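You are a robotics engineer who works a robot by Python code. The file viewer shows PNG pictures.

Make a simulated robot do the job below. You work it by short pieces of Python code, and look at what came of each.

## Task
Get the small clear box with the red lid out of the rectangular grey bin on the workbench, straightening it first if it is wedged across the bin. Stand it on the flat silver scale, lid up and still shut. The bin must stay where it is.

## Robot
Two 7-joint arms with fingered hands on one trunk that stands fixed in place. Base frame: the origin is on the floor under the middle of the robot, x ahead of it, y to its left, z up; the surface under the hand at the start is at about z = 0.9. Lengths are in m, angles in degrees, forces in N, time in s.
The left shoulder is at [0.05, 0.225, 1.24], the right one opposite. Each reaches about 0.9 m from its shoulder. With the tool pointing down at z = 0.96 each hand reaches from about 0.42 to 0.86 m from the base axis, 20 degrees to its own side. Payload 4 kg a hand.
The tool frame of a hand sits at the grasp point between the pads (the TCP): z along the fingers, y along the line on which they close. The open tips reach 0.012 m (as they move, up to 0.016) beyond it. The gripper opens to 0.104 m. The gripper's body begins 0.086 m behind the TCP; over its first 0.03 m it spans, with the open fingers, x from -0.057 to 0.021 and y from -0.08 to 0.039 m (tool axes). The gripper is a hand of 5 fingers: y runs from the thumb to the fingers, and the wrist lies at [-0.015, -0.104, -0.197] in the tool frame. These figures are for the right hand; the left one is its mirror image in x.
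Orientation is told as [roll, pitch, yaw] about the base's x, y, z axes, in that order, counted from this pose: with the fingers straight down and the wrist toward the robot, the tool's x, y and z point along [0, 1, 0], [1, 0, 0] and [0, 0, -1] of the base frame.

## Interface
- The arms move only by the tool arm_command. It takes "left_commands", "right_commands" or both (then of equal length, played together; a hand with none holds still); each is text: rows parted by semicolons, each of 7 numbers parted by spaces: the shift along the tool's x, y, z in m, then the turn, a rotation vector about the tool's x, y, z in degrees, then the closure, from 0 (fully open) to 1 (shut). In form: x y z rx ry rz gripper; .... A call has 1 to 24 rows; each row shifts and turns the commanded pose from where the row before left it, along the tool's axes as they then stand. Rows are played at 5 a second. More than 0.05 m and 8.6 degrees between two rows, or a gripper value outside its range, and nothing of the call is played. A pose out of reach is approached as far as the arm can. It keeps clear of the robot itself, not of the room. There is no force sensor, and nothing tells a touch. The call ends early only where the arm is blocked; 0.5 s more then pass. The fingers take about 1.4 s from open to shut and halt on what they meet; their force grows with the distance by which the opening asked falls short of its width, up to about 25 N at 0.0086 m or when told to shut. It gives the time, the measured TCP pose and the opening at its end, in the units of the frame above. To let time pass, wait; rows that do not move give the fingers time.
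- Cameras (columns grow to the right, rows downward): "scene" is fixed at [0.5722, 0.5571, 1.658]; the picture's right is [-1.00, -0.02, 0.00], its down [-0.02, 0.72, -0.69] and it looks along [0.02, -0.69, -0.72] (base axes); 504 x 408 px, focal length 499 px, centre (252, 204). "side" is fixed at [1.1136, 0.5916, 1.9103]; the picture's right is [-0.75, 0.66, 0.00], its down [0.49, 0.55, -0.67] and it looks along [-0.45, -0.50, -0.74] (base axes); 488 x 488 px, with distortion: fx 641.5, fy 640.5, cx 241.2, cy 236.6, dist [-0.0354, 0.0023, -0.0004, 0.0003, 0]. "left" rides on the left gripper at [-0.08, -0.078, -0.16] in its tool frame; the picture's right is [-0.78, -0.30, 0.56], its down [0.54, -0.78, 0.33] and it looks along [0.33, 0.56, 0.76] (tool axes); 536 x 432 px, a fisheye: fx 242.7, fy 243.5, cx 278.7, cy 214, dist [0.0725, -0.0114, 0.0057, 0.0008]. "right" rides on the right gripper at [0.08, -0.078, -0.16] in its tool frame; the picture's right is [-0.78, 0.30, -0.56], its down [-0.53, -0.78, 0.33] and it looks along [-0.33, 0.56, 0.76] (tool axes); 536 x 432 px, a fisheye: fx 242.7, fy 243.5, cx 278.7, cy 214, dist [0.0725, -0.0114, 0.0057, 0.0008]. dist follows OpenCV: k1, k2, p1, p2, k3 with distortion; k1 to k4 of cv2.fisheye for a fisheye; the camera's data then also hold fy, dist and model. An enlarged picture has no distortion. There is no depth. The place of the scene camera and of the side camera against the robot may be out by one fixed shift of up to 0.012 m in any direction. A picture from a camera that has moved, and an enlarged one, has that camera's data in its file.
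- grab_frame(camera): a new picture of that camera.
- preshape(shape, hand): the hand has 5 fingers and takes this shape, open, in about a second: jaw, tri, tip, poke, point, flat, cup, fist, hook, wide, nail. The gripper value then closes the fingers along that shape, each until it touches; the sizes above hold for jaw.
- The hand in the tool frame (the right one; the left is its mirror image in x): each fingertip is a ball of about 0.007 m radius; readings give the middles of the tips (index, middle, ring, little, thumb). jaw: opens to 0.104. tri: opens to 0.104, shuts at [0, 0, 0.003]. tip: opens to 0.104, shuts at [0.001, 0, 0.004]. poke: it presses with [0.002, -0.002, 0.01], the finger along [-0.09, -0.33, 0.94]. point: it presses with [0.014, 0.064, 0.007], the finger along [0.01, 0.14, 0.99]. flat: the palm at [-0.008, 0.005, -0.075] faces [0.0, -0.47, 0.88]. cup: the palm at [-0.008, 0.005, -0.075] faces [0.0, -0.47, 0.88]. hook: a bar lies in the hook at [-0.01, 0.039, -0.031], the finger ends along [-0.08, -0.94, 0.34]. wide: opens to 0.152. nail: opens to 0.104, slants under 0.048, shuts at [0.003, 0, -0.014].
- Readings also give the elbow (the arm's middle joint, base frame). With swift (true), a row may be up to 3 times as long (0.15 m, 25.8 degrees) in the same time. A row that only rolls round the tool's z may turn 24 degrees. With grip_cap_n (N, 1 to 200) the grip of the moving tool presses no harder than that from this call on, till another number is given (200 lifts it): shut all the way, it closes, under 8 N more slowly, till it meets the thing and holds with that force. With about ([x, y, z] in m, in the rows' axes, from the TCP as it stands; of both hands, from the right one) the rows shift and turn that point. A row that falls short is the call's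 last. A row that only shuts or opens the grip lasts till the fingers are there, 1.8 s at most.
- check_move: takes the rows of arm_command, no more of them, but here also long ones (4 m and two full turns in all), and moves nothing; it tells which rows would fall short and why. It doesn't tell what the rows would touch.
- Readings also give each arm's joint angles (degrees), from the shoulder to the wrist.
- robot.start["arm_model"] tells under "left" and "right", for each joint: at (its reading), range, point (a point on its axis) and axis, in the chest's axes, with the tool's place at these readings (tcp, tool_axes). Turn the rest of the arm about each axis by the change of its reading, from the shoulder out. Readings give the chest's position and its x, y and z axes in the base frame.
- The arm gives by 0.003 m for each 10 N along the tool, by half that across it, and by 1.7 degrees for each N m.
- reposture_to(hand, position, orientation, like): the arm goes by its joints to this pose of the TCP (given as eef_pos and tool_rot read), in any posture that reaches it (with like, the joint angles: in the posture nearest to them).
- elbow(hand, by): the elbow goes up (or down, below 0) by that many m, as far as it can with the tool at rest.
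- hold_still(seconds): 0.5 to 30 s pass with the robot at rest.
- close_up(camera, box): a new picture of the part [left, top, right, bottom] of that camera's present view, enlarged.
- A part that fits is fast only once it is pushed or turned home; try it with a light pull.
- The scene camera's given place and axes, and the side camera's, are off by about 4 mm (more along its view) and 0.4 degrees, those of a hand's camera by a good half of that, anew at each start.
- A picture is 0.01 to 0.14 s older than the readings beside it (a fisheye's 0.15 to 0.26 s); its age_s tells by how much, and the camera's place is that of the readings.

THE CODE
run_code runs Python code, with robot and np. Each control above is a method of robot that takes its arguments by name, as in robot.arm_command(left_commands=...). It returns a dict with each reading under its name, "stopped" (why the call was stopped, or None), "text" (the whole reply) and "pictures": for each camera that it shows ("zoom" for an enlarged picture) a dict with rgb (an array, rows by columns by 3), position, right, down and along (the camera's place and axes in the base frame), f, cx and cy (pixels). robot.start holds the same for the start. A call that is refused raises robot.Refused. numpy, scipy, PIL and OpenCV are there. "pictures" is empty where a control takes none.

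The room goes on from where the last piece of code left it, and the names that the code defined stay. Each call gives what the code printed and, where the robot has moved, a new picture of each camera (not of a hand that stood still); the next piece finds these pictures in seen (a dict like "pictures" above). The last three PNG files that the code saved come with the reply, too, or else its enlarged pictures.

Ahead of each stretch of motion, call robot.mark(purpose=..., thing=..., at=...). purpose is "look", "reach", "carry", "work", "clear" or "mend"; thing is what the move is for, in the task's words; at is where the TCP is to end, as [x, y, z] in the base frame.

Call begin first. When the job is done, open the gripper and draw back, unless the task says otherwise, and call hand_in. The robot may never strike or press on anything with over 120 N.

Request:
begin()

```text
The code runs in /workdir/runs/start0.
t: 0.0
left_eef_pos: [0.4972, 0.2289, 1.1797]
left_tool_rot: [-0.1, 0.0, 0.0]
left_opening: 0.1036
left_shape: jaw
left_fingertips: [[-0.0062, 0.0584, 0.0028], [0.0108, 0.0586, 0.0041], [0.0283, 0.06, 0.0004], [0.0424, 0.0565, -0.0182], [-0.0004, -0.0588, 0.0022]]
left_joint angles: [77.9, 53.7, -49.0, 120.9, 66.0, -101.8, 54.5]
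left_elbow: [0.2685, 0.4976, 1.207]
right_eef_pos: [0.5324, -0.1972, 1.2368]
right_tool_rot: [0.0, 0.0, -0.2]
right_opening: 0.1034
right_shape: jaw
right_fingertips: [[0.006, 0.0579, 0.0033], [-0.0112, 0.0584, 0.0039], [-0.0278, 0.0584, -0.0004], [-0.043, 0.0568, -0.0193], [-0.0003, -0.0585, 0.0023]]
right_joint angles: [108.7, 50.2, -79.3, 109.4, -102.1, 90.5, -121.9]
right_elbow: [0.2732, -0.481, 1.3194]
chest position: [-0.0004, -0.001, 1.2409]
chest axes: [[1.0, 0.0, 0.0], [0.0, 1.0, 0.0], [0.0, 0.0, 1.0]]
at 0 s; pictures: scene, right, left, side
```

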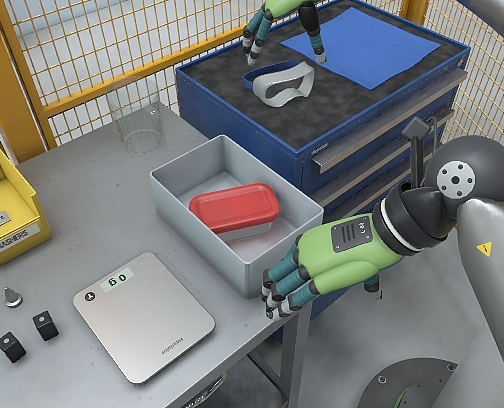

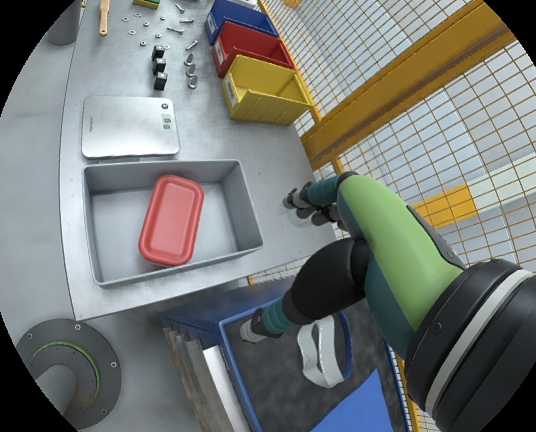

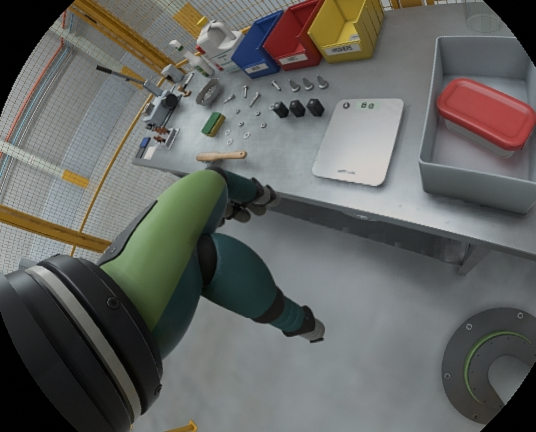

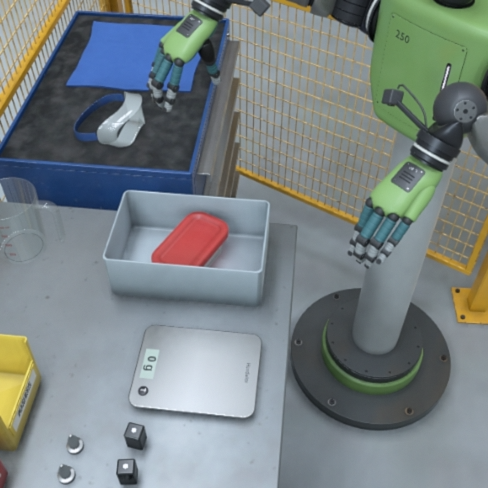

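```python
import numpy as np, cv2, json
from PIL import Image
S=robot.start
print(S.keys())
for k,p in S['pictures'].items():
    print(k,{a:(np.round(b,4).tolist() if isinstance(b,(list,np.ndarray)) else b) for a,b in p.items() if a!='rgb'})
print(S['arm_model'])
Z={}
def cu(name,cam,box):
    r=robot.close_up(camera=cam,box=box)
    p=r['pictures']['zoom']; Z[name]=p
    Image.fromarray(p['rgb']).save(name+'.png')
    print(name,p['rgb'].shape,{a:(np.round(b,4).tolist() if isinstance(b,(list,np.ndarray)) else b) for a,b in p.items() if a!='rgb'})
    return p
cu('sc1','scene',[140,120,340,310])
cu('sd1','side',[90,160,290,320])
cu('r1','right',[70,140,280,300])
```

```text
dict_keys(['stopped', 'text', 't', 'left_eef_pos', 'left_tool_rot', 'left_opening', 'left_shape', 'left_fingertips', 'left_joint angles', 'left_elbow', 'right_eef_pos', 'right_tool_rot', 'right_opening', 'right_shape', 'right_fingertips', 'right_joint angles', 'right_elbow', 'chest position', 'chest axes', 'pictures', 'arm_model'])
scene {'position': [0.5722, 0.5571, 1.658], 'right': [-0.9998, -0.0221, 0.0], 'down': [-0.0159, 0.7217, -0.692], 'along': [0.0153, -0.6918, -0.7219], 'f': 499.4, 'cx': 252.0, 'cy': 204.0, 'age_s': 0.06}
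right {'position': [0.4551, -0.116, 1.3955], 'right': [0.2945, -0.7752, 0.5588], 'down': [-0.7769, -0.5347, -0.3324], 'along': [0.5565, -0.3363, -0.7597], 'f': 242.7, 'cx': 278.7, 'cy': 214.0, 'fy': 243.5, 'dist': [0.0725, -0.0114, 0.0057, 0.0008], 'model': 'fisheye', 'age_s': 0.216}
left {'position': [0.4198, 0.1485, 1.3375], 'right': [-0.2957, -0.7774, -0.5553], 'down': [-0.7773, 0.5337, -0.3332], 'along': [0.5554, 0.3331, -0.762], 'f': 242.7, 'cx': 278.7, 'cy': 214.0, 'fy': 243.5, 'dist': [0.0725, -0.0114, 0.0057, 0.0008], 'model': 'fisheye', 'age_s': 0.183}
side {'position': [1.1136, 0.5916, 1.9103], 'right': [-0.7496, 0.6619, 0.0], 'down': [0.49, 0.5548, -0.6724], 'along': [-0.4451, -0.504, -0.7402], 'f': 641.5, 'cx': 241.2, 'cy': 236.6, 'fy': 640.5, 'dist': [-0.0354, 0.0023, -0.0004, 0.0003, 0.0], 'model': 'radial', 'age_s': 0.061}
{'left': {'at': [77.92, 53.7, -48.96, 120.88, 66.02, -101.75, 54.52], 'range': [[-66.0, 170.0], [-23.0, 147.0], [-147.0, 147.0], [2.0, 144.0], [-164.0, 164.0], [-115.0, 115.0], [-172.0, 172.0]], 'point': [[0.05, 0.155, 0.0], [0.05, 0.225, 0.0], [0.1108, 0.3096, -0.013], [0.2673, 0.4981, -0.033], [0.3196, 0.4232, 0.0235], [0.3939, 0.2444, 0.1369], [0.427, 0.2443, 0.093]], 'axis': [[0.0, -1.0, 0.0], [0.2092, 0.0, 0.9779], [-0.5789, -0.8059, 0.1238], [0.3597, -0.3887, -0.8482], [-0.3308, 0.7969, -0.5055], [-0.6509, -0.5805, -0.4892], [-0.6015, 0.0014, 0.7988]], 'slides': [False, False, False, False, False, False, False], 'tcp': [0.4983, 0.2291, -0.0603], 'tool_axes': [[0.0007, 1.0, -0.0012], [1.0, -0.0007, -0.0003], [-0.0004, -0.0012, -1.0]]}, 'right': {'at': [108.69, 50.2, -79.3, 109.41, -102.11, 90.55, -121.87], 'range': [[-66.0, 170.0], [-23.0, 147.0], [-147.0, 147.0], [2.0, 144.0], [-164.0, 164.0], [-115.0, 115.0], [-172.0, 172.0]], 'point':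 [[0.05, -0.155, 0.0], [0.05, -0.225, 0.0], [0.1137, -0.3057, 0.0215], [0.2753, -0.4813, 0.0801], [0.3352, -0.402, 0.1212], [0.4287, -0.2116, 0.1943], [0.4618, -0.2116, 0.1504]], 'axis': [[0.0, -1.0, 0.0], [0.3204, 0.0, -0.9473], [0.6063, -0.7683, 0.2051], [-0.45, -0.1188, 0.8851], [0.4169, 0.8485, 0.3259], [-0.6778, 0.5291, -0.5105], [0.6016, -0.0001, -0.7988]], 'slides': [False, False, False, False, False, False, False], 'tcp': [0.5331, -0.1966, -0.0029], 'tool_axes': [[0.0012, 1.0, 0.0008], [1.0, -0.0012, -0.0002], [-0.0002, 0.0008, -1.0]]}}
sc1 (408, 504, 3) {'position': [0.5722, 0.5571, 1.658], 'right': [-0.9998, -0.0221, 0.0], 'down': [-0.0159, 0.7217, -0.692], 'along': [0.0153, -0.6918, -0.7219], 'f': 1072.5, 'cx': 277.8, 'cy': 180.4, 'age_s': 0.06}
sd1 (488, 488, 3) {'position': [1.1136, 0.5916, 1.9103], 'right': [-0.7496, 0.6619, 0.0], 'down': [0.49, 0.5548, -0.6724], 'along': [-0.4451, -0.504, -0.7402], 'f': 1561.5, 'cx': 369.0, 'cy': 235.5, 'age_s': 0.061}
r1 (536, 536, 3) {'position': [0.4551, -0.116, 1.3955], 'right': [0.2945, -0.7752, 0.5588], 'down': [-0.7769, -0.5347, -0.3324], 'along': [0.5565, -0.3363, -0.7597], 'f': 473.6, 'cx': 533.2, 'cy': 251.5, 'age_s': 0.216}
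at 0 s; pictures: sc1.png, sd1.png, r1.png
```

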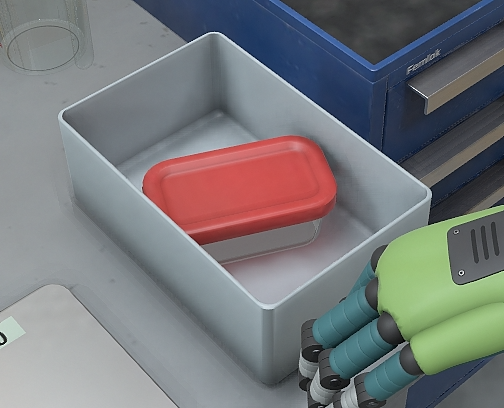

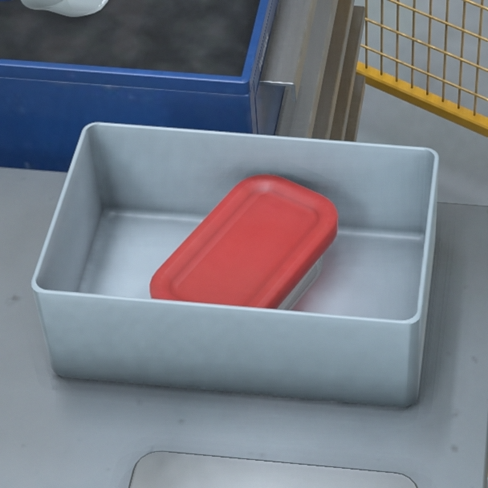

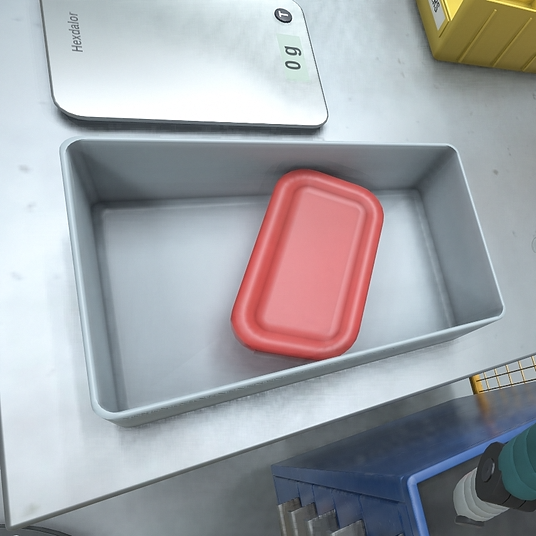

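```python
cu('l1','left',[400,20,536,230])
cu('sc2','scene',[180,160,290,260])
cu('r2','right',[125,160,225,280])
```

```text
l1 (536, 536, 3) {'position': [0.4198, 0.1485, 1.3375], 'right': [-0.2957, -0.7774, -0.5553], 'down': [-0.7773, 0.5337, -0.3332], 'along': [0.5554, 0.3331, -0.762], 'f': 239.3, 'cx': 22.6, 'cy': 513.0, 'age_s': 0.183}
sc2 (408, 504, 3) {'position': [0.5722, 0.5571, 1.658], 'right': [-0.9998, -0.0221, 0.0], 'down': [-0.0159, 0.7217, -0.692], 'along': [0.0153, -0.6918, -0.7219], 'f': 2037.7, 'cx': 321.4, 'cy': 179.5, 'age_s': 0.06}
r2 (536, 536, 3) {'position': [0.4551, -0.116, 1.3955], 'right': [0.2945, -0.7752, 0.5588], 'down': [-0.7769, -0.5347, -0.3324], 'along': [0.5565, -0.3363, -0.7597], 'f': 951.7, 'cx': 719.9, 'cy': 240.1, 'age_s': 0.216}
at 0 s; pictures: l1.png, sc2.png, r2.png
```

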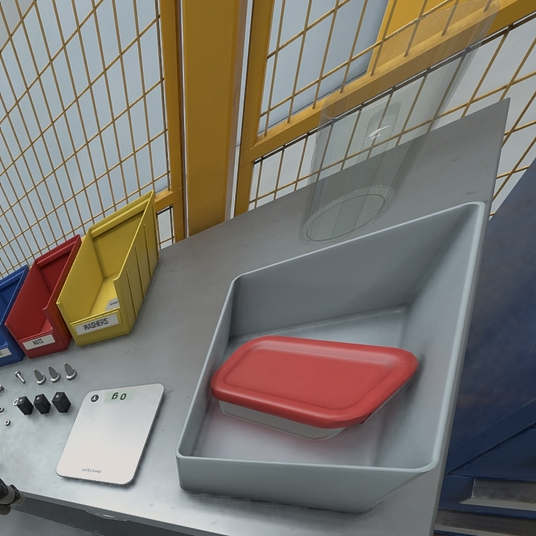

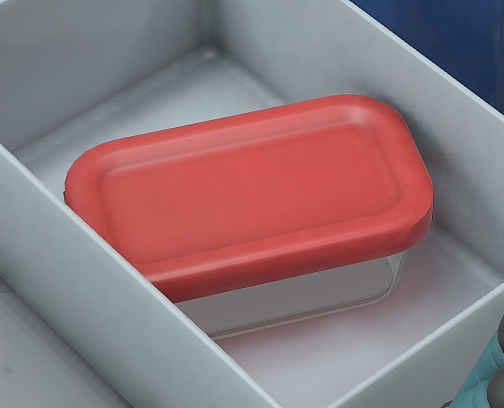

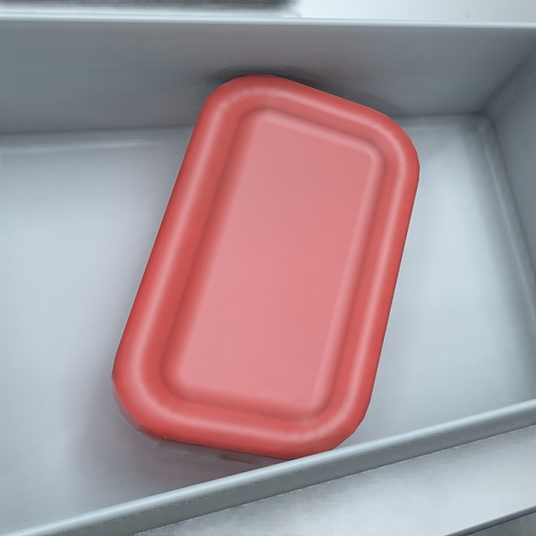

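```python
cu('sc3','scene',[60,240,230,395])
cu('sd2','side',[115,300,275,440])
cu('sd3','side',[140,190,245,295])
```

```text
sc3 (408, 504, 3) {'position': [0.5722, 0.5571, 1.658], 'right': [-0.9998, -0.0221, 0.0], 'down': [-0.0159, 0.7217, -0.692], 'along': [0.0153, -0.6918, -0.7219], 'f': 1314.7, 'cx': 533.7, 'cy': -94.8, 'age_s': 0.06}
sd2 (488, 488, 3) {'position': [1.1136, 0.5916, 1.9103], 'right': [-0.7496, 0.6619, 0.0], 'down': [0.49, 0.5548, -0.6724], 'along': [-0.4451, -0.504, -0.7402], 'f': 1947.1, 'cx': 385.1, 'cy': -163.4, 'age_s': 0.061}
sd3 (488, 488, 3) {'position': [1.1136, 0.5916, 1.9103], 'right': [-0.7496, 0.6619, 0.0], 'down': [0.49, 0.5548, -0.6724], 'along': [-0.4451, -0.504, -0.7402], 'f': 2973.8, 'cx': 470.1, 'cy': 216.5, 'age_s': 0.061}
at 0 s; pictures: sc3.png, sd2.png, sd3.png
```

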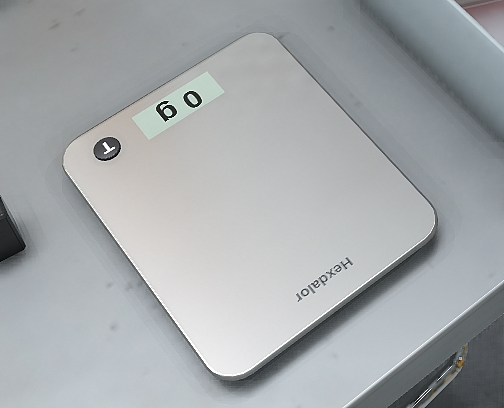

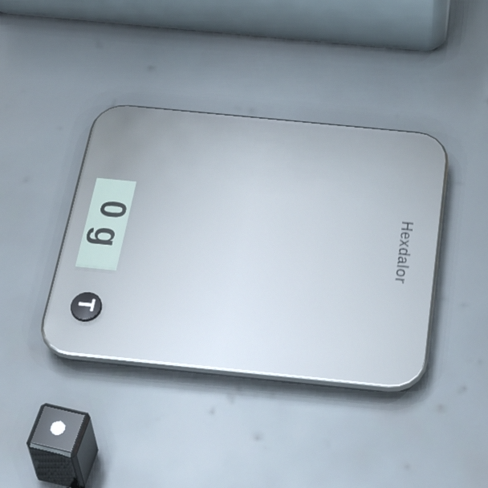

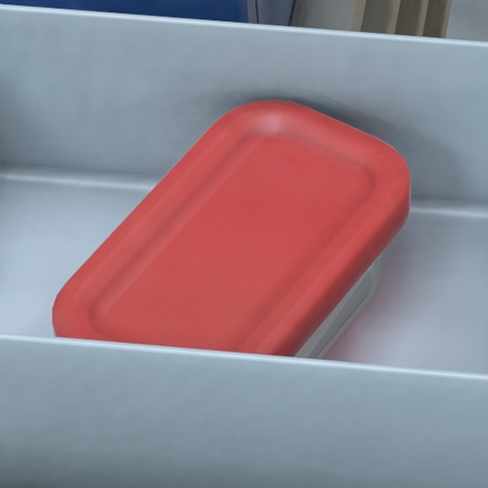

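```python
def ray(p,u,v):
    x=(u-p['cx'])/p['f']; y=(v-p['cy'])/p.get('fy',p['f'])
    m=p.get('model')
    if m=='fisheye':
        q=cv2.fisheye.undistortPoints(np.array([[[x,y]]],float),np.eye(3),np.array(p['dist']))[0,0]; x,y=q
    elif m=='radial':
        q=cv2.undistortPoints(np.array([[[x,y]]],float),np.eye(3),np.array(p['dist']))[0,0]; x,y=q
    d=x*np.array(p['right'])+y*np.array(p['down'])+np.array(p['along'])
    return np.array(p['position']),d/np.linalg.norm(d)
def proj(p,P):
    P=np.atleast_2d(P)-np.array(p['position'])
    c=np.stack([P@np.array(p['right']),P@np.array(p['down']),P@np.array(p['along'])],1)
    x=c[:,0]/c[:,2]; y=c[:,1]/c[:,2]
    m=p.get('model')
    if m=='fisheye':
        r=np.hypot(c[:,0],c[:,1]); th=np.arctan2(r,c[:,2]); k=p['dist']
        td=th*(1+k[0]*th**2+k[1]*th**4+k[2]*th**6+k[3]*th**8); x=c[:,0]/r*td; y=c[:,1]/r*td
    elif m=='radial':
        k=p['dist']; r2=x*x+y*y; s=1+k[0]*r2+k[1]*r2**2
        x,y=x*s+2*k[2]*x*y+k[3]*(r2+2*x*x), y*s+k[2]*(r2+2*y*y)+2*k[3]*x*y
    return np.stack([x*p['f']+p['cx'],y*p.get('fy',p['f'])+p['cy']],1)
def tri(obs):
    A=np.zeros((3,3));b=np.zeros(3);R=[]
    for n,u,v in obs:
        o,d=ray(Z[n],u,v);M=np.eye(3)-np.outer(d,d);A+=M;b+=M@o;R.append((o,M))
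    P=np.linalg.solve(A,b)
    return P,[round(float(np.linalg.norm(M@(P-o)))*1000,1) for o,M in R]
def onz(n,u,v,z):
    o,d=ray(Z[n] if isinstance(n,str) else n,u,v);return o+d*(z-o[2])/d[2]
np.set_printoptions(precision=4,suppress=True)
C={'A':[('sc1',60,115),('sd1',34,288),('r1',455,146),('l1',233,278)],
'B':[('sc1',215,33),('sd1',90,124),('r1',503,315),('l1',484,204)],
'C':[('sc1',430,192),('sd1',436,151),('r1',101,416),('l1',435,469)],
'D':[('sc1',268,308),('sd1',415,321),('r1',64,142),('l1',178,457)],
'T':[('sc3',107,148),('sd2',86,306),('r1',283,15),('l1',95,398)],
'0':[('sc3',194,99),('sd2',113,209),('r1',293,65),('l1',123,396)]}
for k,o in C.items():
    print(k,*tri(o),'| hands',*tri(o[2:]),'| fixed',*tri(o[:2]))
```

```text
A [ 0.7927 -0.158   1.0039] [10.7, 3.7, 4.7, 7.7] | hands [ 0.7922 -0.1598  1.0117] [0.9, 0.9] | fixed [ 0.7892 -0.1681  0.9852] [0.9, 0.9]
B [ 0.6554 -0.2839  0.9995] [7.6, 3.6, 3.7, 9.1] | hands [ 0.6493 -0.2784  1.0152] [1.9, 1.9] | fixed [ 0.6532 -0.2887  0.9881] [1.2, 1.2]
C [ 0.4591 -0.0657  1.0013] [3.3, 4.0, 2.7, 8.4] | hands [ 0.4582 -0.0655  1.0162] [1.8, 1.8] | fixed [ 0.4571 -0.0676  0.9939] [0.7, 0.7]
D [0.5948 0.0583 1.0003] [4.9, 2.7, 3.4, 5.3] | hands [0.5917 0.056  1.0113] [1.5, 1.5] | fixed [0.591  0.0526 0.9882] [0.0, 0.0]
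T [0.8771 0.0672 0.9129] [9.6, 3.2, 4.7, 6.7] | hands [0.8714 0.0636 0.9248] [1.1, 1.1] | fixed [0.8751 0.0606 0.8939] [0.6, 0.6]
0 [0.8277 0.0252 0.9121] [10.3, 3.4, 4.2, 7.3] | hands [0.8236 0.0222 0.9237] [0.2, 0.2] | fixed [0.8246 0.0172 0.8915] [0.5, 0.5]
at 0 s; pictures: none, as the robot has not moved
```

```python
from scipy.spatial.transform import Rotation as Rot
R0=np.array([[0,1,0],[1,0,0],[0,0,-1]],float).T
def Rof(rpy): return Rot.from_euler('xyz',rpy,degrees=True).as_matrix()@R0
def tips(st,h):
    return np.array(st[h+'_eef_pos'])+np.array(st[h+'_fingertips'])@Rof(st[h+'_tool_rot']).T
def mark(name,P,out=None,rad=None):
    p=Z[name]; im=p['rgb'].copy(); k=2
    im=cv2.resize(im,None,fx=k,fy=k,interpolation=cv2.INTER_CUBIC)
    P=np.atleast_2d(P)
    for Q,(u,v) in zip(P,proj(p,P)):
        r=3 if rad is None else int(k*rad*p['f']/((Q-np.array(p['position']))@np.array(p['along'])))
        cv2.circle(im,(int(u*k),int(v*k)),r,(255,255,0),1)
    Image.fromarray(im).save(out or name+'_m.png')
TL=tips(S,'left');TR=tips(S,'right')
print(TL,TR)
cu('sc4','scene',[245,250,325,330]); cu('sd4','side',[335,205,415,285]); cu('sd5','side',[140,40,230,130])
mark('sc4',TL,rad=.007);mark('sd4',TL,rad=.007);mark('sd5',TR,rad=.007)
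```

```text
[[0.5556 0.2227 1.1769]
 [0.5558 0.2397 1.1756]
 [0.5572 0.2572 1.1793]
 [0.5537 0.2713 1.1978]
 [0.4384 0.2285 1.1775]] [[ 0.5903 -0.1914  1.2335]
 [ 0.5908 -0.2086  1.2329]
 [ 0.5907 -0.2252  1.2372]
 [ 0.589  -0.2404  1.2561]
 [ 0.4739 -0.1973  1.2345]]
sc4 (408, 504, 3) {'position': [0.5722, 0.5571, 1.658], 'right': [-0.9998, -0.0221, 0.0], 'down': [-0.0159, 0.7217, -0.692], 'along': [0.0153, -0.6918, -0.7219], 'f': 2547.2, 'cx': 83.7, 'cy': -234.6, 'age_s': 0.06}
sd4 (488, 488, 3) {'position': [1.1136, 0.5916, 1.9103], 'right': [-0.7496, 0.6619, 0.0], 'down': [0.49, 0.5548, -0.6724], 'along': [-0.4451, -0.504, -0.7402], 'f': 3892.2, 'cx': -569.6, 'cy': 192.4, 'age_s': 0.061}
sd5 (488, 488, 3) {'position': [1.1136, 0.5916, 1.9103], 'right': [-0.7496, 0.6619, 0.0], 'down': [0.49, 0.5548, -0.6724], 'along': [-0.4451, -0.504, -0.7402], 'f': 3446.9, 'cx': 547.1, 'cy': 1062.2, 'age_s': 0.061}
at 0 s; pictures: sc4_m.png, sd4_m.png, sd5_m.png
```

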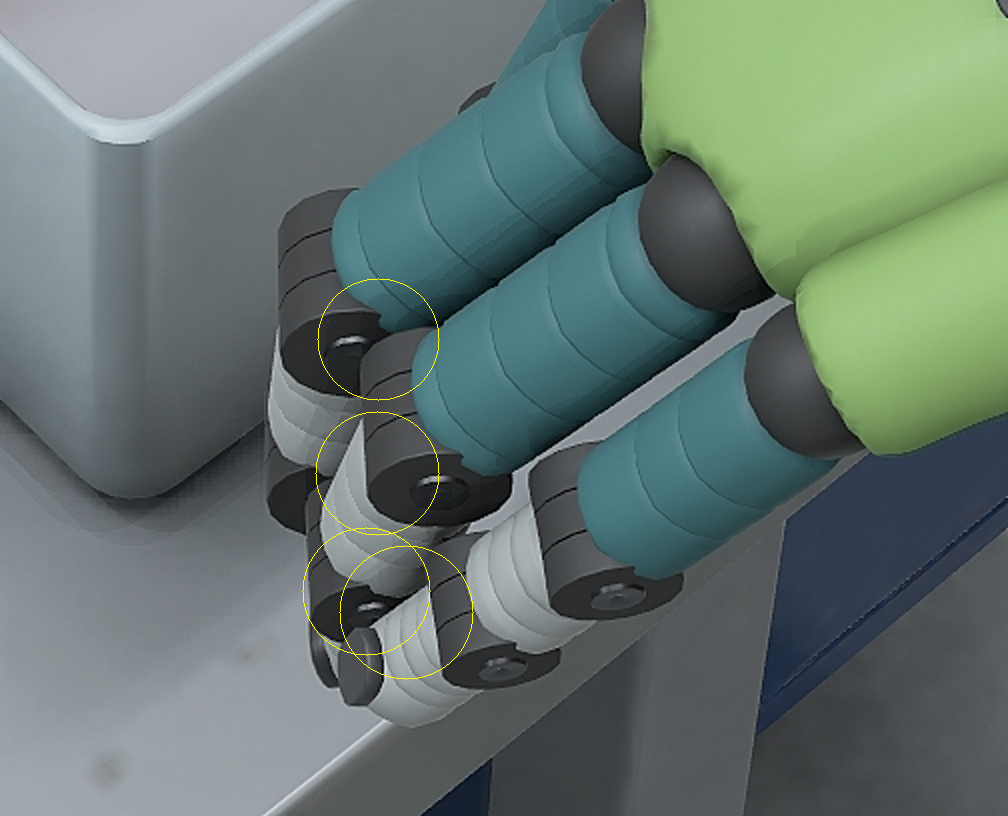

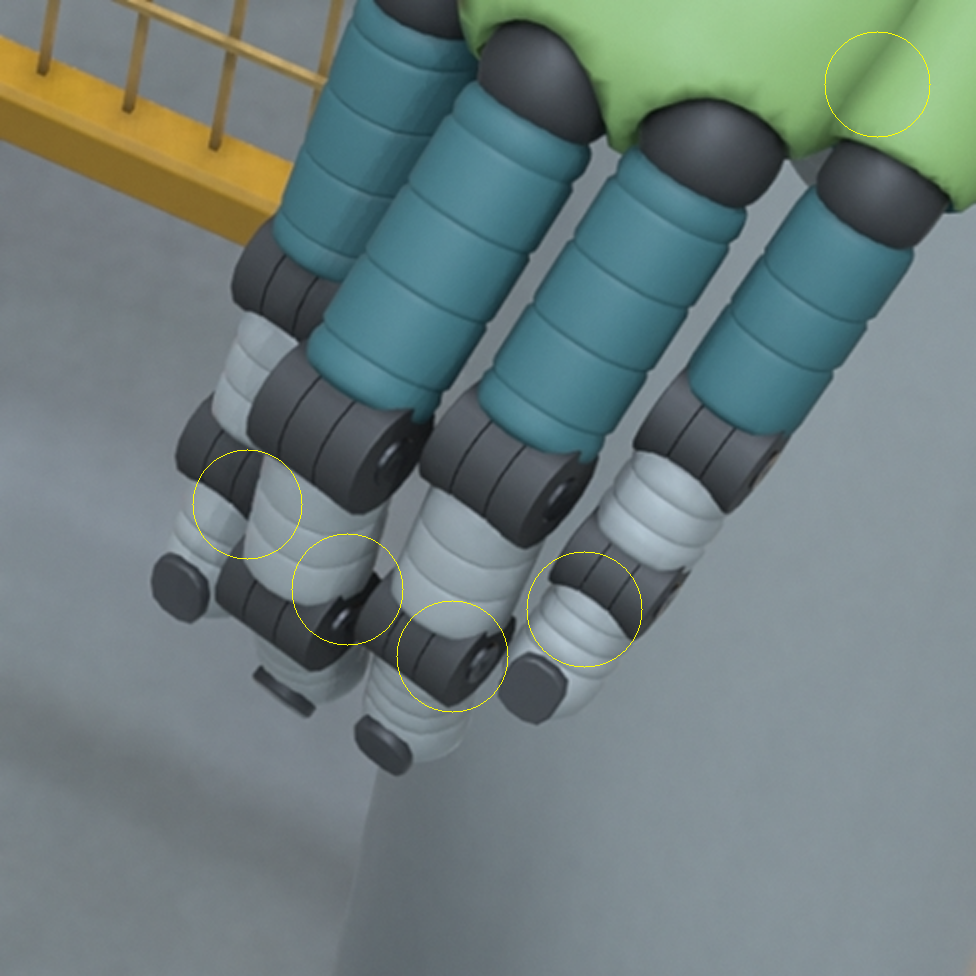

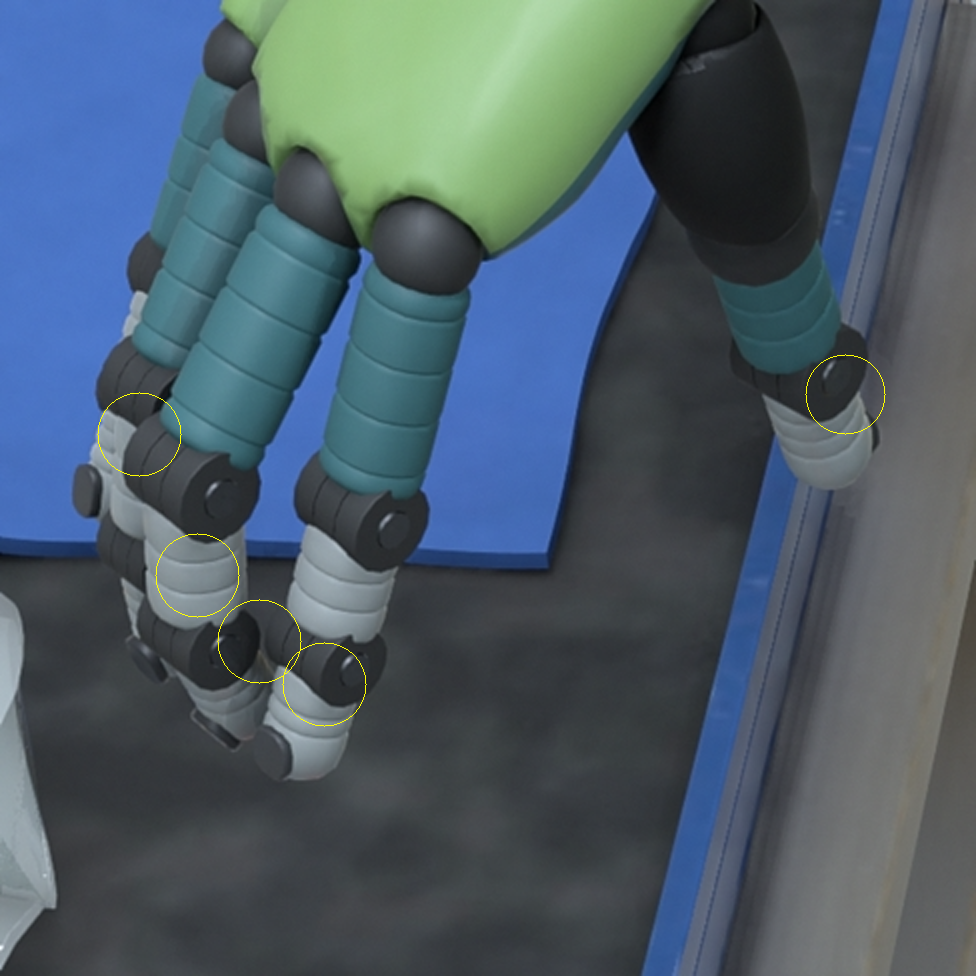

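```python
from scipy.optimize import least_squares
Z0={k:dict(v) for k,v in Z.items()}
for k,v in S['pictures'].items(): Z0[k]=dict(v)
def camof(n): return 'scene' if n.startswith('sc') else 'side' if n.startswith(('sd','side')) else 'right' if n.startswith('r') else 'left'
cams=['scene','side','right','left']
known=[('sd4',TL[0],(205,575)),('sd4',TL[2],(418,720)),('sd4',TL[3],(553,675)),('sd5',TR[0],(308,738)),('sd5',TR[4],(828,447)),('sc4',TL[3],(405,668))]
def adj(p,x,c):
    i=cams.index(c); q=dict(p); R=Rot.from_rotvec(x[6*i+3:6*i+6]).as_matrix()
    q['position']=np.array(p['position'])+x[6*i:6*i+3]+(x[24:27] if i<2 else 0)
    for a in('right','down','along'): q[a]=R@np.array(p[a])
    return q
keys=list(C)
def res(x):
    r=[]
    for i in range(4):
        r+=list(x[6*i:6*i+3]/(0.003 if i<2 else 0.0018)); r+=list(x[6*i+3:6*i+6]/np.radians(0.3 if i<2 else 0.18))
    r+=list(x[24:27]/0.006)
    Ps=x[27:].reshape(-1,3)
    for k,P in zip(keys,Ps):
        for n,u,v in C[k]:
            r+=list((proj(adj(Z0[n],x,camof(n)),P)[0]-(u,v))/1.5)
    for n,P,uv in known:
        r+=list((proj(adj(Z0[n],x,camof(n)),P)[0]-np.array(uv)/2)/5)
    r+=list((Ps[:4,2]-Ps[:4,2].mean())/0.0005); r.append((Ps[4,2]-Ps[5,2]-0.001)/0.001)
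    return np.array(r)
x0=np.r_[np.zeros(27),np.concatenate([tri(C[k])[0] for k in keys])]
sol=least_squares(res,x0,x_scale=0.01); X=sol.x
print(sol.cost,X[:24].reshape(4,6),X[24:27]); print(dict(zip(keys,X[27:].reshape(-1,3))))
cov=np.linalg.inv(sol.jac.T@sol.jac); print(np.sqrt(np.diag(cov))[27:].reshape(-1,3))
for n in Z0: Z[n]=adj(Z0[n],X,camof(n))
BP=dict(zip(keys,X[27:].reshape(-1,3)))
# bench height from bin bottom corner / beaker
print('bottomD',tri([('sc1',268,384),('sd1',408,406),('l1',181,488)]))
print('bottomA',tri([('sc1',74,203),('sd1',57,376)]))
def redmask(n):
    im=Z[n]['rgb'].astype(int); m=((im[...,0]-im[...,1]>55)&(im[...,0]-im[...,2]>45)).astype(np.uint8)
    m=cv2.morphologyEx(m,cv2.MORPH_OPEN,np.ones((3,3),np.uint8))
    cs,_=cv2.findContours(m,cv2.RETR_EXTERNAL,cv2.CHAIN_APPROX_NONE)
    cs=[c for c in cs if c[:,0,0].mean()>150]
    return max(cs,key=cv2.contourArea)[:,0,:].astype(float)
ims=[]
for n in['sc2','sd3','r2','l1']:
    c=redmask(n); im=Z[n]['rgb'].copy()
    for u,v in c.astype(int): im[v,u]=(255,255,0)
    ims.append(cv2.copyMakeBorder(im,0,536-im.shape[0],0,536-im.shape[1],cv2.BORDER_CONSTANT))
Image.fromarray(np.vstack([np.hstack(ims[:2]),np.hstack(ims[2:])])).save('m.png')
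```

```text
15.493637393066278 [[ 0.0005  0.0011  0.0035 -0.0029 -0.0069 -0.0012]
 [-0.0013 -0.0006 -0.0013 -0.0018  0.001   0.0005]
 [-0.001   0.0001 -0.0006  0.0004  0.0025  0.0025]
 [ 0.001   0.002  -0.0021  0.0028 -0.      0.0003]] [-0.003   0.0019  0.0088]
{'A': array([ 0.7894, -0.1576,  1.0089]), 'B': array([ 0.6527, -0.2803,  1.0087]), 'C': array([ 0.4576, -0.0646,  1.0091]), 'D': array([0.592 , 0.0584, 1.0087]), 'T': array([0.8738, 0.0674, 0.9185]), '0': array([0.8241, 0.0252, 0.9174])}
[[0.0014 0.0018 0.0018]
 [0.0013 0.0021 0.0018]
 [0.0012 0.0014 0.0018]
 [0.0011 0.0012 0.0017]
 [0.0015 0.0015 0.0022]
 [0.0014 0.0015 0.0022]]
bottomD (array([0.5948, 0.0574, 0.9019]), [1.1, 0.8, 0.7])
bottomA (array([ 0.7897, -0.1532,  0.8992]), [2.6, 2.6])
at 0 s; pictures: m.png
```

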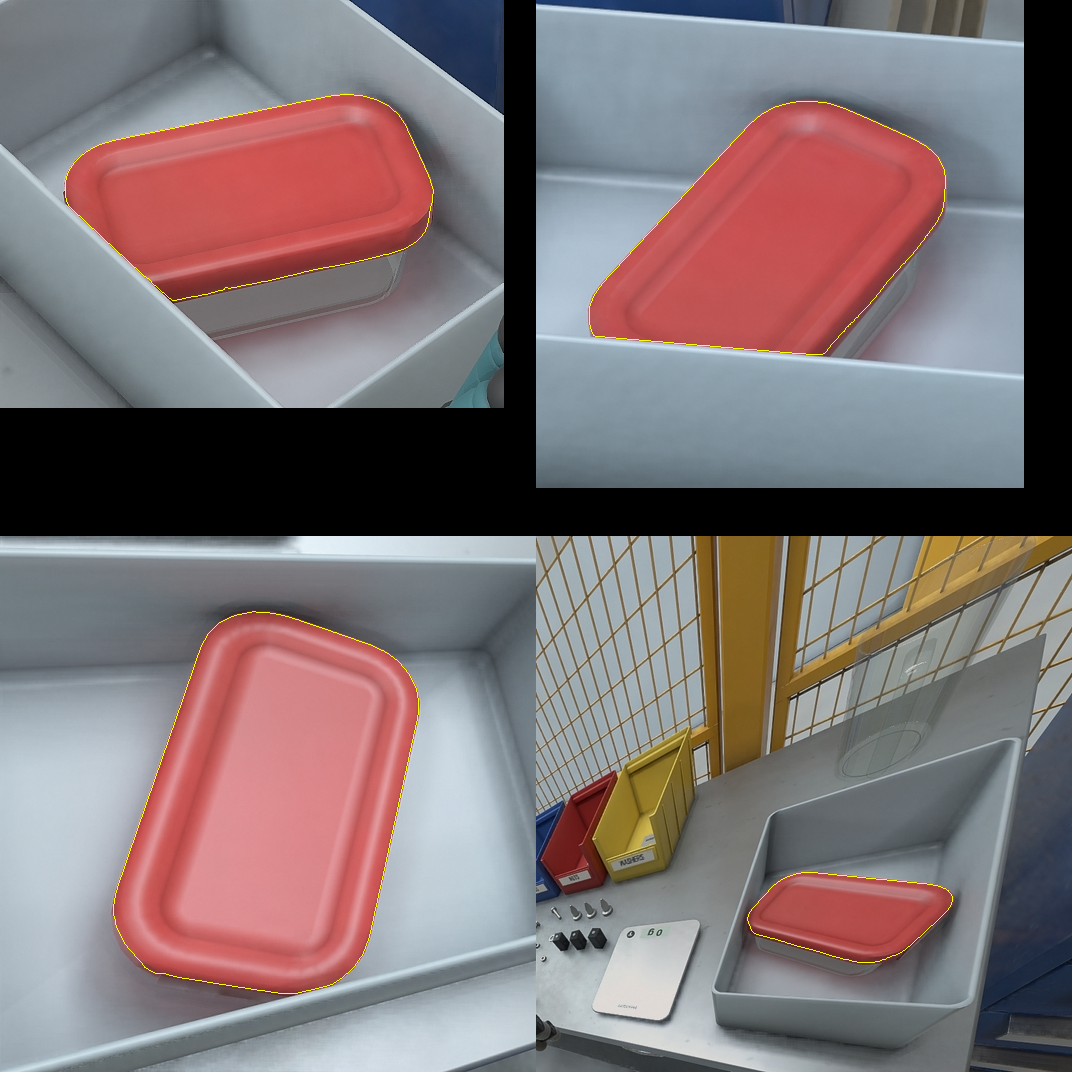

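```python
from scipy.spatial import ConvexHull
def rr(L,W,r,n=10):
    P=[]
    for k,(sx,sy) in enumerate([(1,1),(-1,1),(-1,-1),(1,-1)]):
        a=np.linspace(0,np.pi/2,n)+k*np.pi/2
        P.append(np.stack([sx*(L/2-r)+r*np.cos(a),sy*(W/2-r)+r*np.sin(a)],1))
    return np.vstack(P)
def lidpts(q):
    cx,cy,zt,yaw,L,W,r,h,rx,ry=q
    P=[]
    for ins,dz in[(0.004,0),(0.0012,-0.0012),(0,-0.004),(0,-h)]:
        a=rr(L-2*ins,W-2*ins,r-ins); P.append(np.c_[a,np.full(len(a),dz)])
    return Rot.from_euler('xyz',[rx,ry,yaw]).apply(np.vstack(P))+[cx,cy,zt]
cont={}
for n in['sc2','sd3','r2','l1']:
    c=redmask(n)
    if n=='sc2': c=c[~((c[:,0]<182)&(c[:,1]>196))]
    if n=='sd3': c=c[~(c[:,1]>328+(c[:,0]-50)*0.075)]
    if n=='r2': c=c[~((c[:,0]>280)&(c[:,1]>445))]
    cont[n]=c[::4]
def lres(q):
    P=lidpts(q); r=[]
    for n,c in cont.items():
        e=ConvexHull(proj(Z[n],P)).equations
        d=(c@e[:,:2].T+e[:,2]).max(1)+0.5
        r+=list(d/{'sc2':2.5,'sd3':3,'r2':2,'l1':1}[n])
    return np.array(r)
s=least_squares(lres,[0.62,-0.11,0.96,0.3,0.16,0.09,0.02,0.014,0,0],x_scale=0.01,loss='soft_l1')
Q=s.x; print(Q,np.degrees(Q[[3,8,9]]),np.std(s.fun))
cs=np.array([BP[k][:2] for k in'ABCD']); bc=cs.mean(0)
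ul=(cs[0]+cs[1]-cs[2]-cs[3])/2; us=(cs[0]+cs[3]-cs[1]-cs[2])/2
print('bin',bc,np.linalg.norm(ul),np.linalg.norm(us),np.degrees(np.arctan2(ul[1],ul[0])),np.degrees(np.arctan2(us[1],us[0])))
ul/=np.linalg.norm(ul);us/=np.linalg.norm(us)
P=lidpts(Q)[:,:2]-bc
print('lid in bin: long',(P@ul).min(),(P@ul).max(),'short',(P@us).min(),(P@us).max())
# top-down rectified views
def ortho(n,z,x0=0.42,x1=0.95,y0=-0.33,y1=0.25,s=0.0007):
    xs=np.arange(x1,x0,-s); ys=np.arange(y1,y0,-s)
    Y,Xx=np.meshgrid(ys,xs); uv=proj(Z[n],np.c_[Xx.ravel(),Y.ravel(),np.full(Xx.size,z)]).astype(np.float32).reshape(*Xx.shape,2)
    return cv2.remap(Z[n]['rgb'],uv[...,0],uv[...,1],cv2.INTER_CUBIC)
Image.fromarray(ortho('r1',1.009)).save('o1.png')
Image.fromarray(ortho('side',0.917)).save('o2.png')
for nm,(a,b) in {'rim AD':((150,140),(400,144)),'rim BC':((200,391),(450,331))}.items():
    print(nm,[(onz('r1',*p,1.009)[:2]-bc)@us for p in(a,b)])
print('scale',[onz('sc3',*p,0.917) for p in[(268,22),(55,153),(225,390),(447,222)]])
print('scale',[onz('sd2',*p,0.917) for p in[(97,103),(36,355),(421,389),(450,134)]])
```

```text
[ 0.6244 -0.1113  0.9732  0.2997  0.1679  0.0973  0.0296  0.0176  0.0234
  0.0045] [17.1714  1.34    0.2569] 0.6487654535338051
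bin [ 0.623 -0.111] 0.29169653585802 0.18291720824240518 -47.70909651138454 42.194525362083326
lid in bin: long -0.06906708346695238 0.0708770438312779 short -0.08586503411176238 0.08779924880000757
rim AD [np.float64(0.09254404063652268), np.float64(0.09293577605271874)]
rim BC [np.float64(-0.0907281063410559), np.float64(-0.09361620698888125)]
scale [array([ 0.7828, -0.0442,  0.917 ]), array([0.9086, 0.071 , 0.917 ]), array([0.7634, 0.2325, 0.917 ]), array([0.6402, 0.119 , 0.917 ])]
scale [array([ 0.7869, -0.0427,  0.917 ]), array([0.9121, 0.0732, 0.917 ]), array([0.7642, 0.231 , 0.917 ]), array([0.6386, 0.1185, 0.917 ])]
at 0 s; pictures: o1.png, o2.png
```

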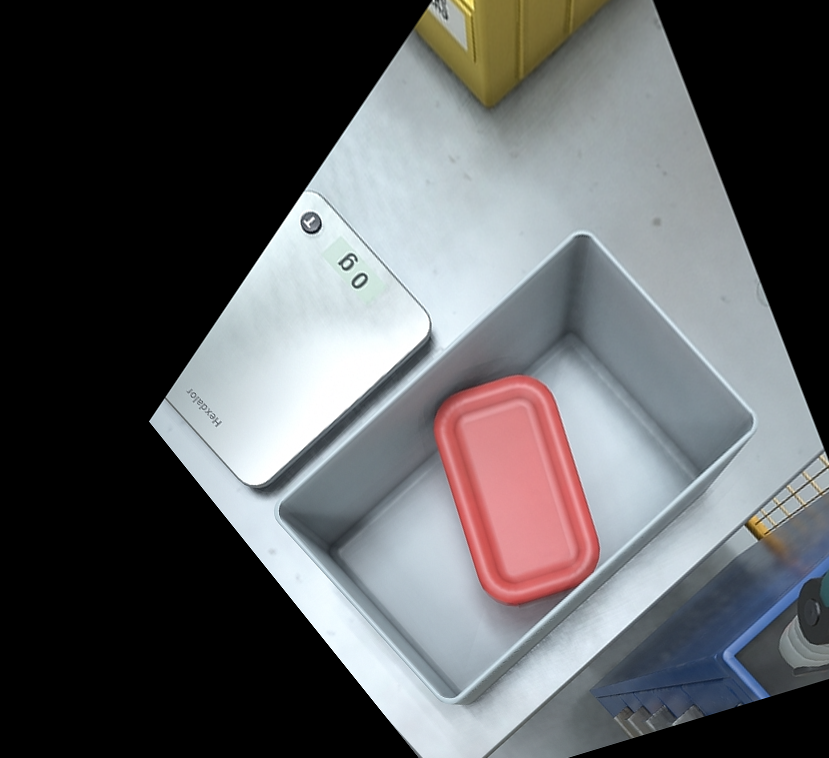

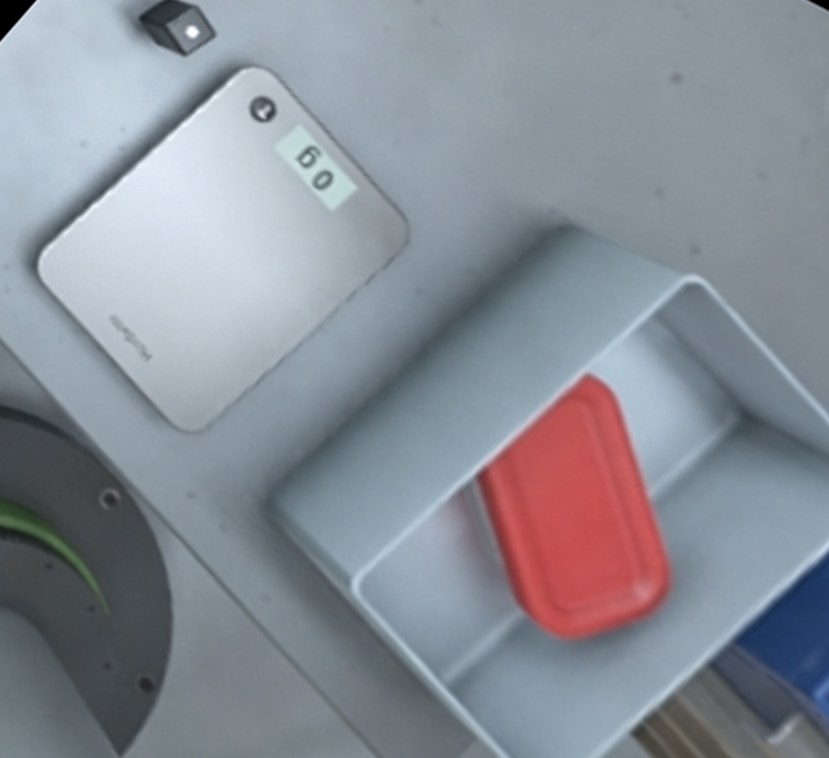

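```python
def cu2(name,cam,box):
    r=robot.close_up(camera=cam,box=box); p=r['pictures']['zoom']; Z0[name]=p; Z[name]=adj(p,X,cam)
    Image.fromarray(cv2.resize(p['rgb'],None,fx=1.8,fy=1.8,interpolation=cv2.INTER_CUBIC)).save(name+'.png')
cu2('r3','right',[130,225,200,290]); cu2('r4','right',[145,150,215,215]); cu2('sc5','scene',[225,165,300,245])
```

```text
at 0 s; pictures: r3.png, r4.png, sc5.png
```

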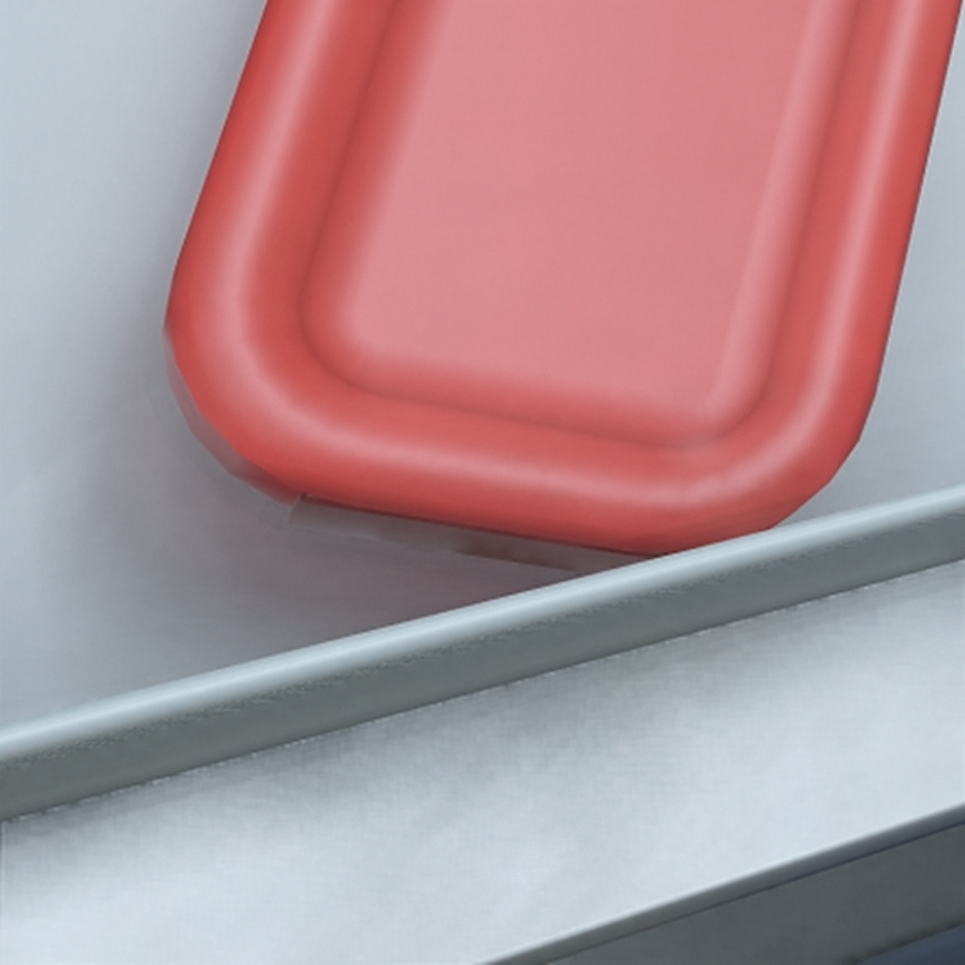

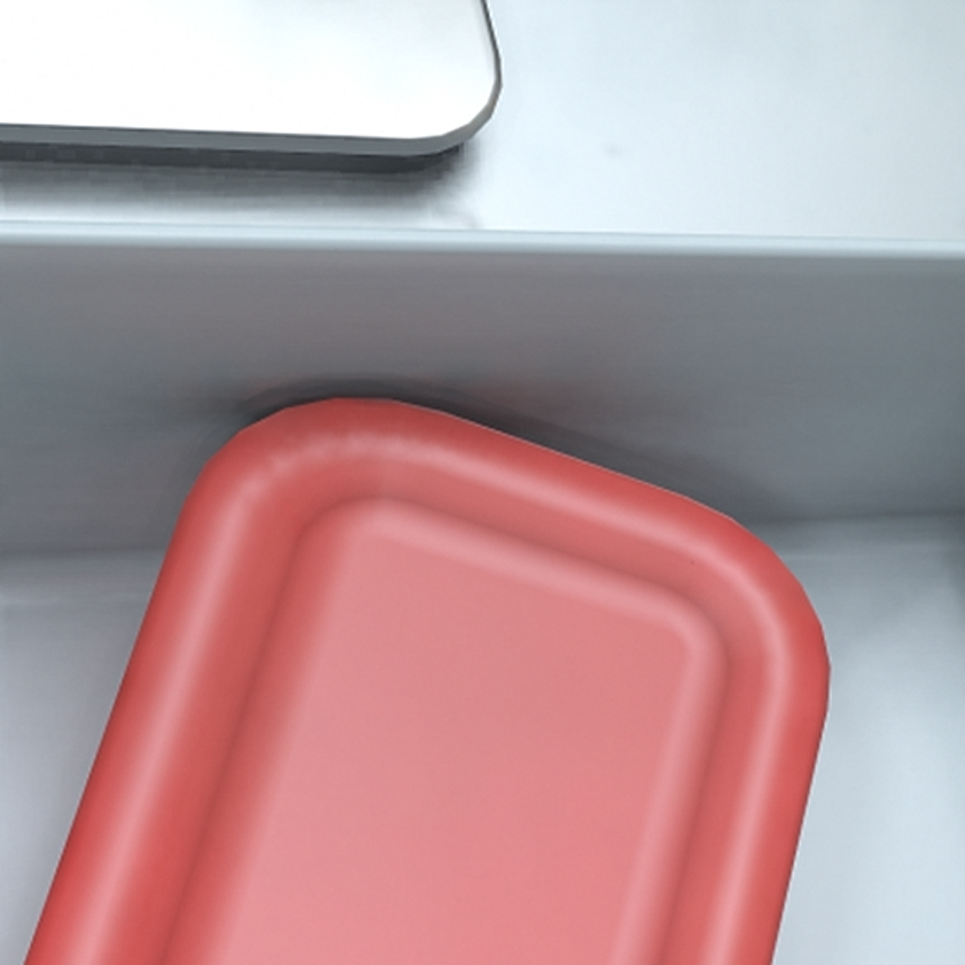

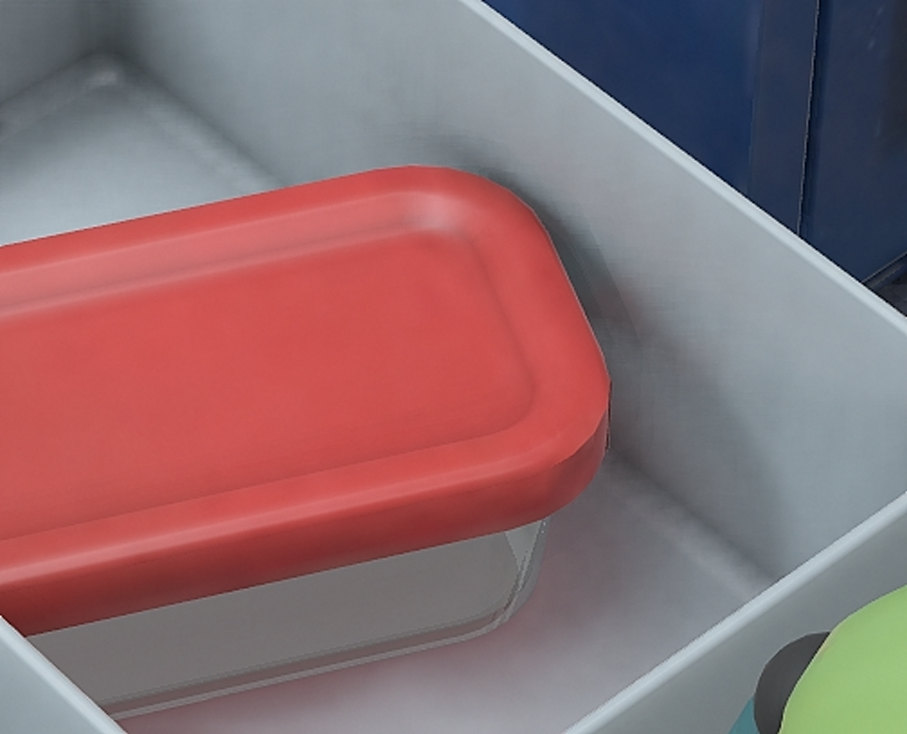

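```python
Rr=Rof(S['right_tool_rot']); pr=np.array(S['right_eef_pos'])
def ontool(n,u,v,xt):
    o,d=ray(Z[n],u,v); o=Rr.T@(o-pr); d=Rr.T@d; return o+d*(xt-o[0])/d[0]
for nm,(u,v),xt in[('idx tip',(308,738),.006),('idx DIP',(327,660),.008),('idx PIP',(362,510),.01),('idx MCP',(427,245),.013),('th tip',(828,447),0),('th IP',(798,365),0.0),('th MCP',(750,200),0.002)]:
    print(nm,ontool('sd5',u/2,v/2,xt))
# body's bottom edge on the near long side
e1=np.array([np.cos(Q[3]),np.sin(Q[3])]); e2=np.array([-e1[1],e1[0]])
for p in[(222,336),(380,299)]:
    P=onz('sc2',*p,0.906)[:2]-Q[:2]; print('bottom edge',P@e1,P@e2)
def pose(p,yaw,pitch=0,roll=0):
    return np.array(p,float), Rot.from_euler('z',yaw,degrees=True).as_matrix()@Rot.from_euler('y',-pitch,degrees=True).as_matrix()@Rot.from_euler('x',roll,degrees=True).as_matrix()@R0
def rows(cur,poses,grips):
    out=[];p,R=cur
    for (p2,R2),g in zip(poses,grips):
        d=R.T@(p2-p); w=Rot.from_matrix(R.T@R2).as_rotvec(degrees=True)
        out.append(' '.join(f'{v:.5f}' for v in d)+' '+' '.join(f'{v:.3f}' for v in w)+f' {g:.3f}'); p,R=p2,R2
    return '; '.join(out)
sc=np.array([0.7746,0.0952])
for pitch,off in[(0,0),(0,0.02),(5,0.0),(5,0.012),(8,0.0),(8,0.01)]:
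    pl=sc-0.0175*ul-off*us-0.006*ul
    W=[pose([0.617,-0.113,1.05],107.2,pitch),pose([0.617,-0.113,0.953],107.2,pitch),pose([0.619,-0.106,0.958],42.3,pitch),pose([0.619,-0.106,1.09],42.3,pitch),pose([*pl,1.09],42.3,pitch),pose([*pl,0.966],42.3,pitch)]
    r=robot.check_move(right_commands=rows((pr,Rr),W,[0]*6))
    w=W[-1][0]+W[-1][1]@[-0.015,-0.104,-0.197]
    print(pitch,off,np.linalg.norm(w-[0.05,-0.225,1.24]),r['text'])
```

```text
idx tip [0.006  0.0577 0.0022]
idx DIP [ 0.008   0.0538 -0.0124]
idx PIP [ 0.01    0.0456 -0.0386]
idx MCP [ 0.013   0.0308 -0.0824]
th tip [-0.     -0.0584  0.0008]
th IP [ 0.     -0.0525 -0.0181]
th MCP [ 0.002  -0.0421 -0.0551]
bottom edge 0.023503625936646764 0.03528868493076875
bottom edge -0.05704337253194425 0.03424937120320489
0 0 0.695580724564286 right hand would fall short: row 1, 2, 3, 5, 6 (row 1: joint 7 at its end (1 is at the shoulder); short by 0.131 m and 64.0 degrees; no clear posture reaches the last pose from here; it does with the tool turned by [20.0, -22.0, 0.0] degrees about the base axes)
right fingertips at the last pose, as now bent (base frame): [[0.797, 0.158, 0.964], [0.81, 0.146, 0.962], [0.821, 0.133, 0.966], [0.83, 0.121, 0.985], [0.715, 0.074, 0.964]]
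0 0.02 0.6769912722671804 right hand would fall short: row 1, 2, 3, 5, 6 (row 1: joint 7 at its end (1 is at the shoulder); short by 0.131 m and 64.0 degrees; another posture of the arm reaches the last pose)
right fingertips at the last pose, as now bent (base frame): [[0.783, 0.144, 0.963], [0.795, 0.132, 0.962], [0.806, 0.12, 0.966], [0.815, 0.107, 0.985], [0.7, 0.061, 0.964]]
5 0.0 0.6811764517469728 right hand would fall short: row 1, 2, 3, 5, 6 (row 1: joint 7 at its end (1 is at the shoulder); short by 0.131 m and 64.0 degrees; another posture of the arm reaches the last pose)
right fingertips at the last pose, as now bent (base frame): [[0.797, 0.158, 0.969], [0.81, 0.146, 0.968], [0.821, 0.133, 0.972], [0.828, 0.119, 0.991], [0.715, 0.074, 0.959]]
5 0.012 0.6700736639019247 right hand would fall short: row 1, 2, 3, 5, 6 (row 1: joint 7 at its end (1 is at the shoulder); short by 0.131 m and 64.0 degrees; another posture of the arm reaches the last pose)
right fingertips at the last pose, as now bent (base frame): [[0.789, 0.149, 0.969], [0.801, 0.138, 0.968], [0.812, 0.125, 0.972], [0.82, 0.111, 0.99], [0.707, 0.066, 0.959]]
8 0.0 0.673150394038421 right hand would fall short: row 1, 2, 3, 5, 6 (row 1: joint 7 at its end (1 is at the shoulder); short by 0.131 m and 64.0 degrees; another posture of the arm reaches the last pose)
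right fingertips at the last pose, as now bent (base frame): [[0.797, 0.157, 0.972], [0.81, 0.146, 0.971], [0.821, 0.133, 0.975], [0.828, 0.118, 0.993], [0.716, 0.075, 0.956]]
8 0.01 0.6639291158476965 right hand would fall short: row 1, 2, 3, 5, 6 (row 1: joint 7 at its end (1 is at the shoulder); short by 0.131 m and 64.0 degrees; another posture of the arm reaches the last pose)
right fingertips at the last pose, as now bent (base frame): [[0.79, 0.151, 0.972], [0.802, 0.139, 0.971], [0.813, 0.126, 0.975], [0.82, 0.112, 0.993], [0.708, 0.068, 0.956]]
at 0 s; pictures: scene, side
```

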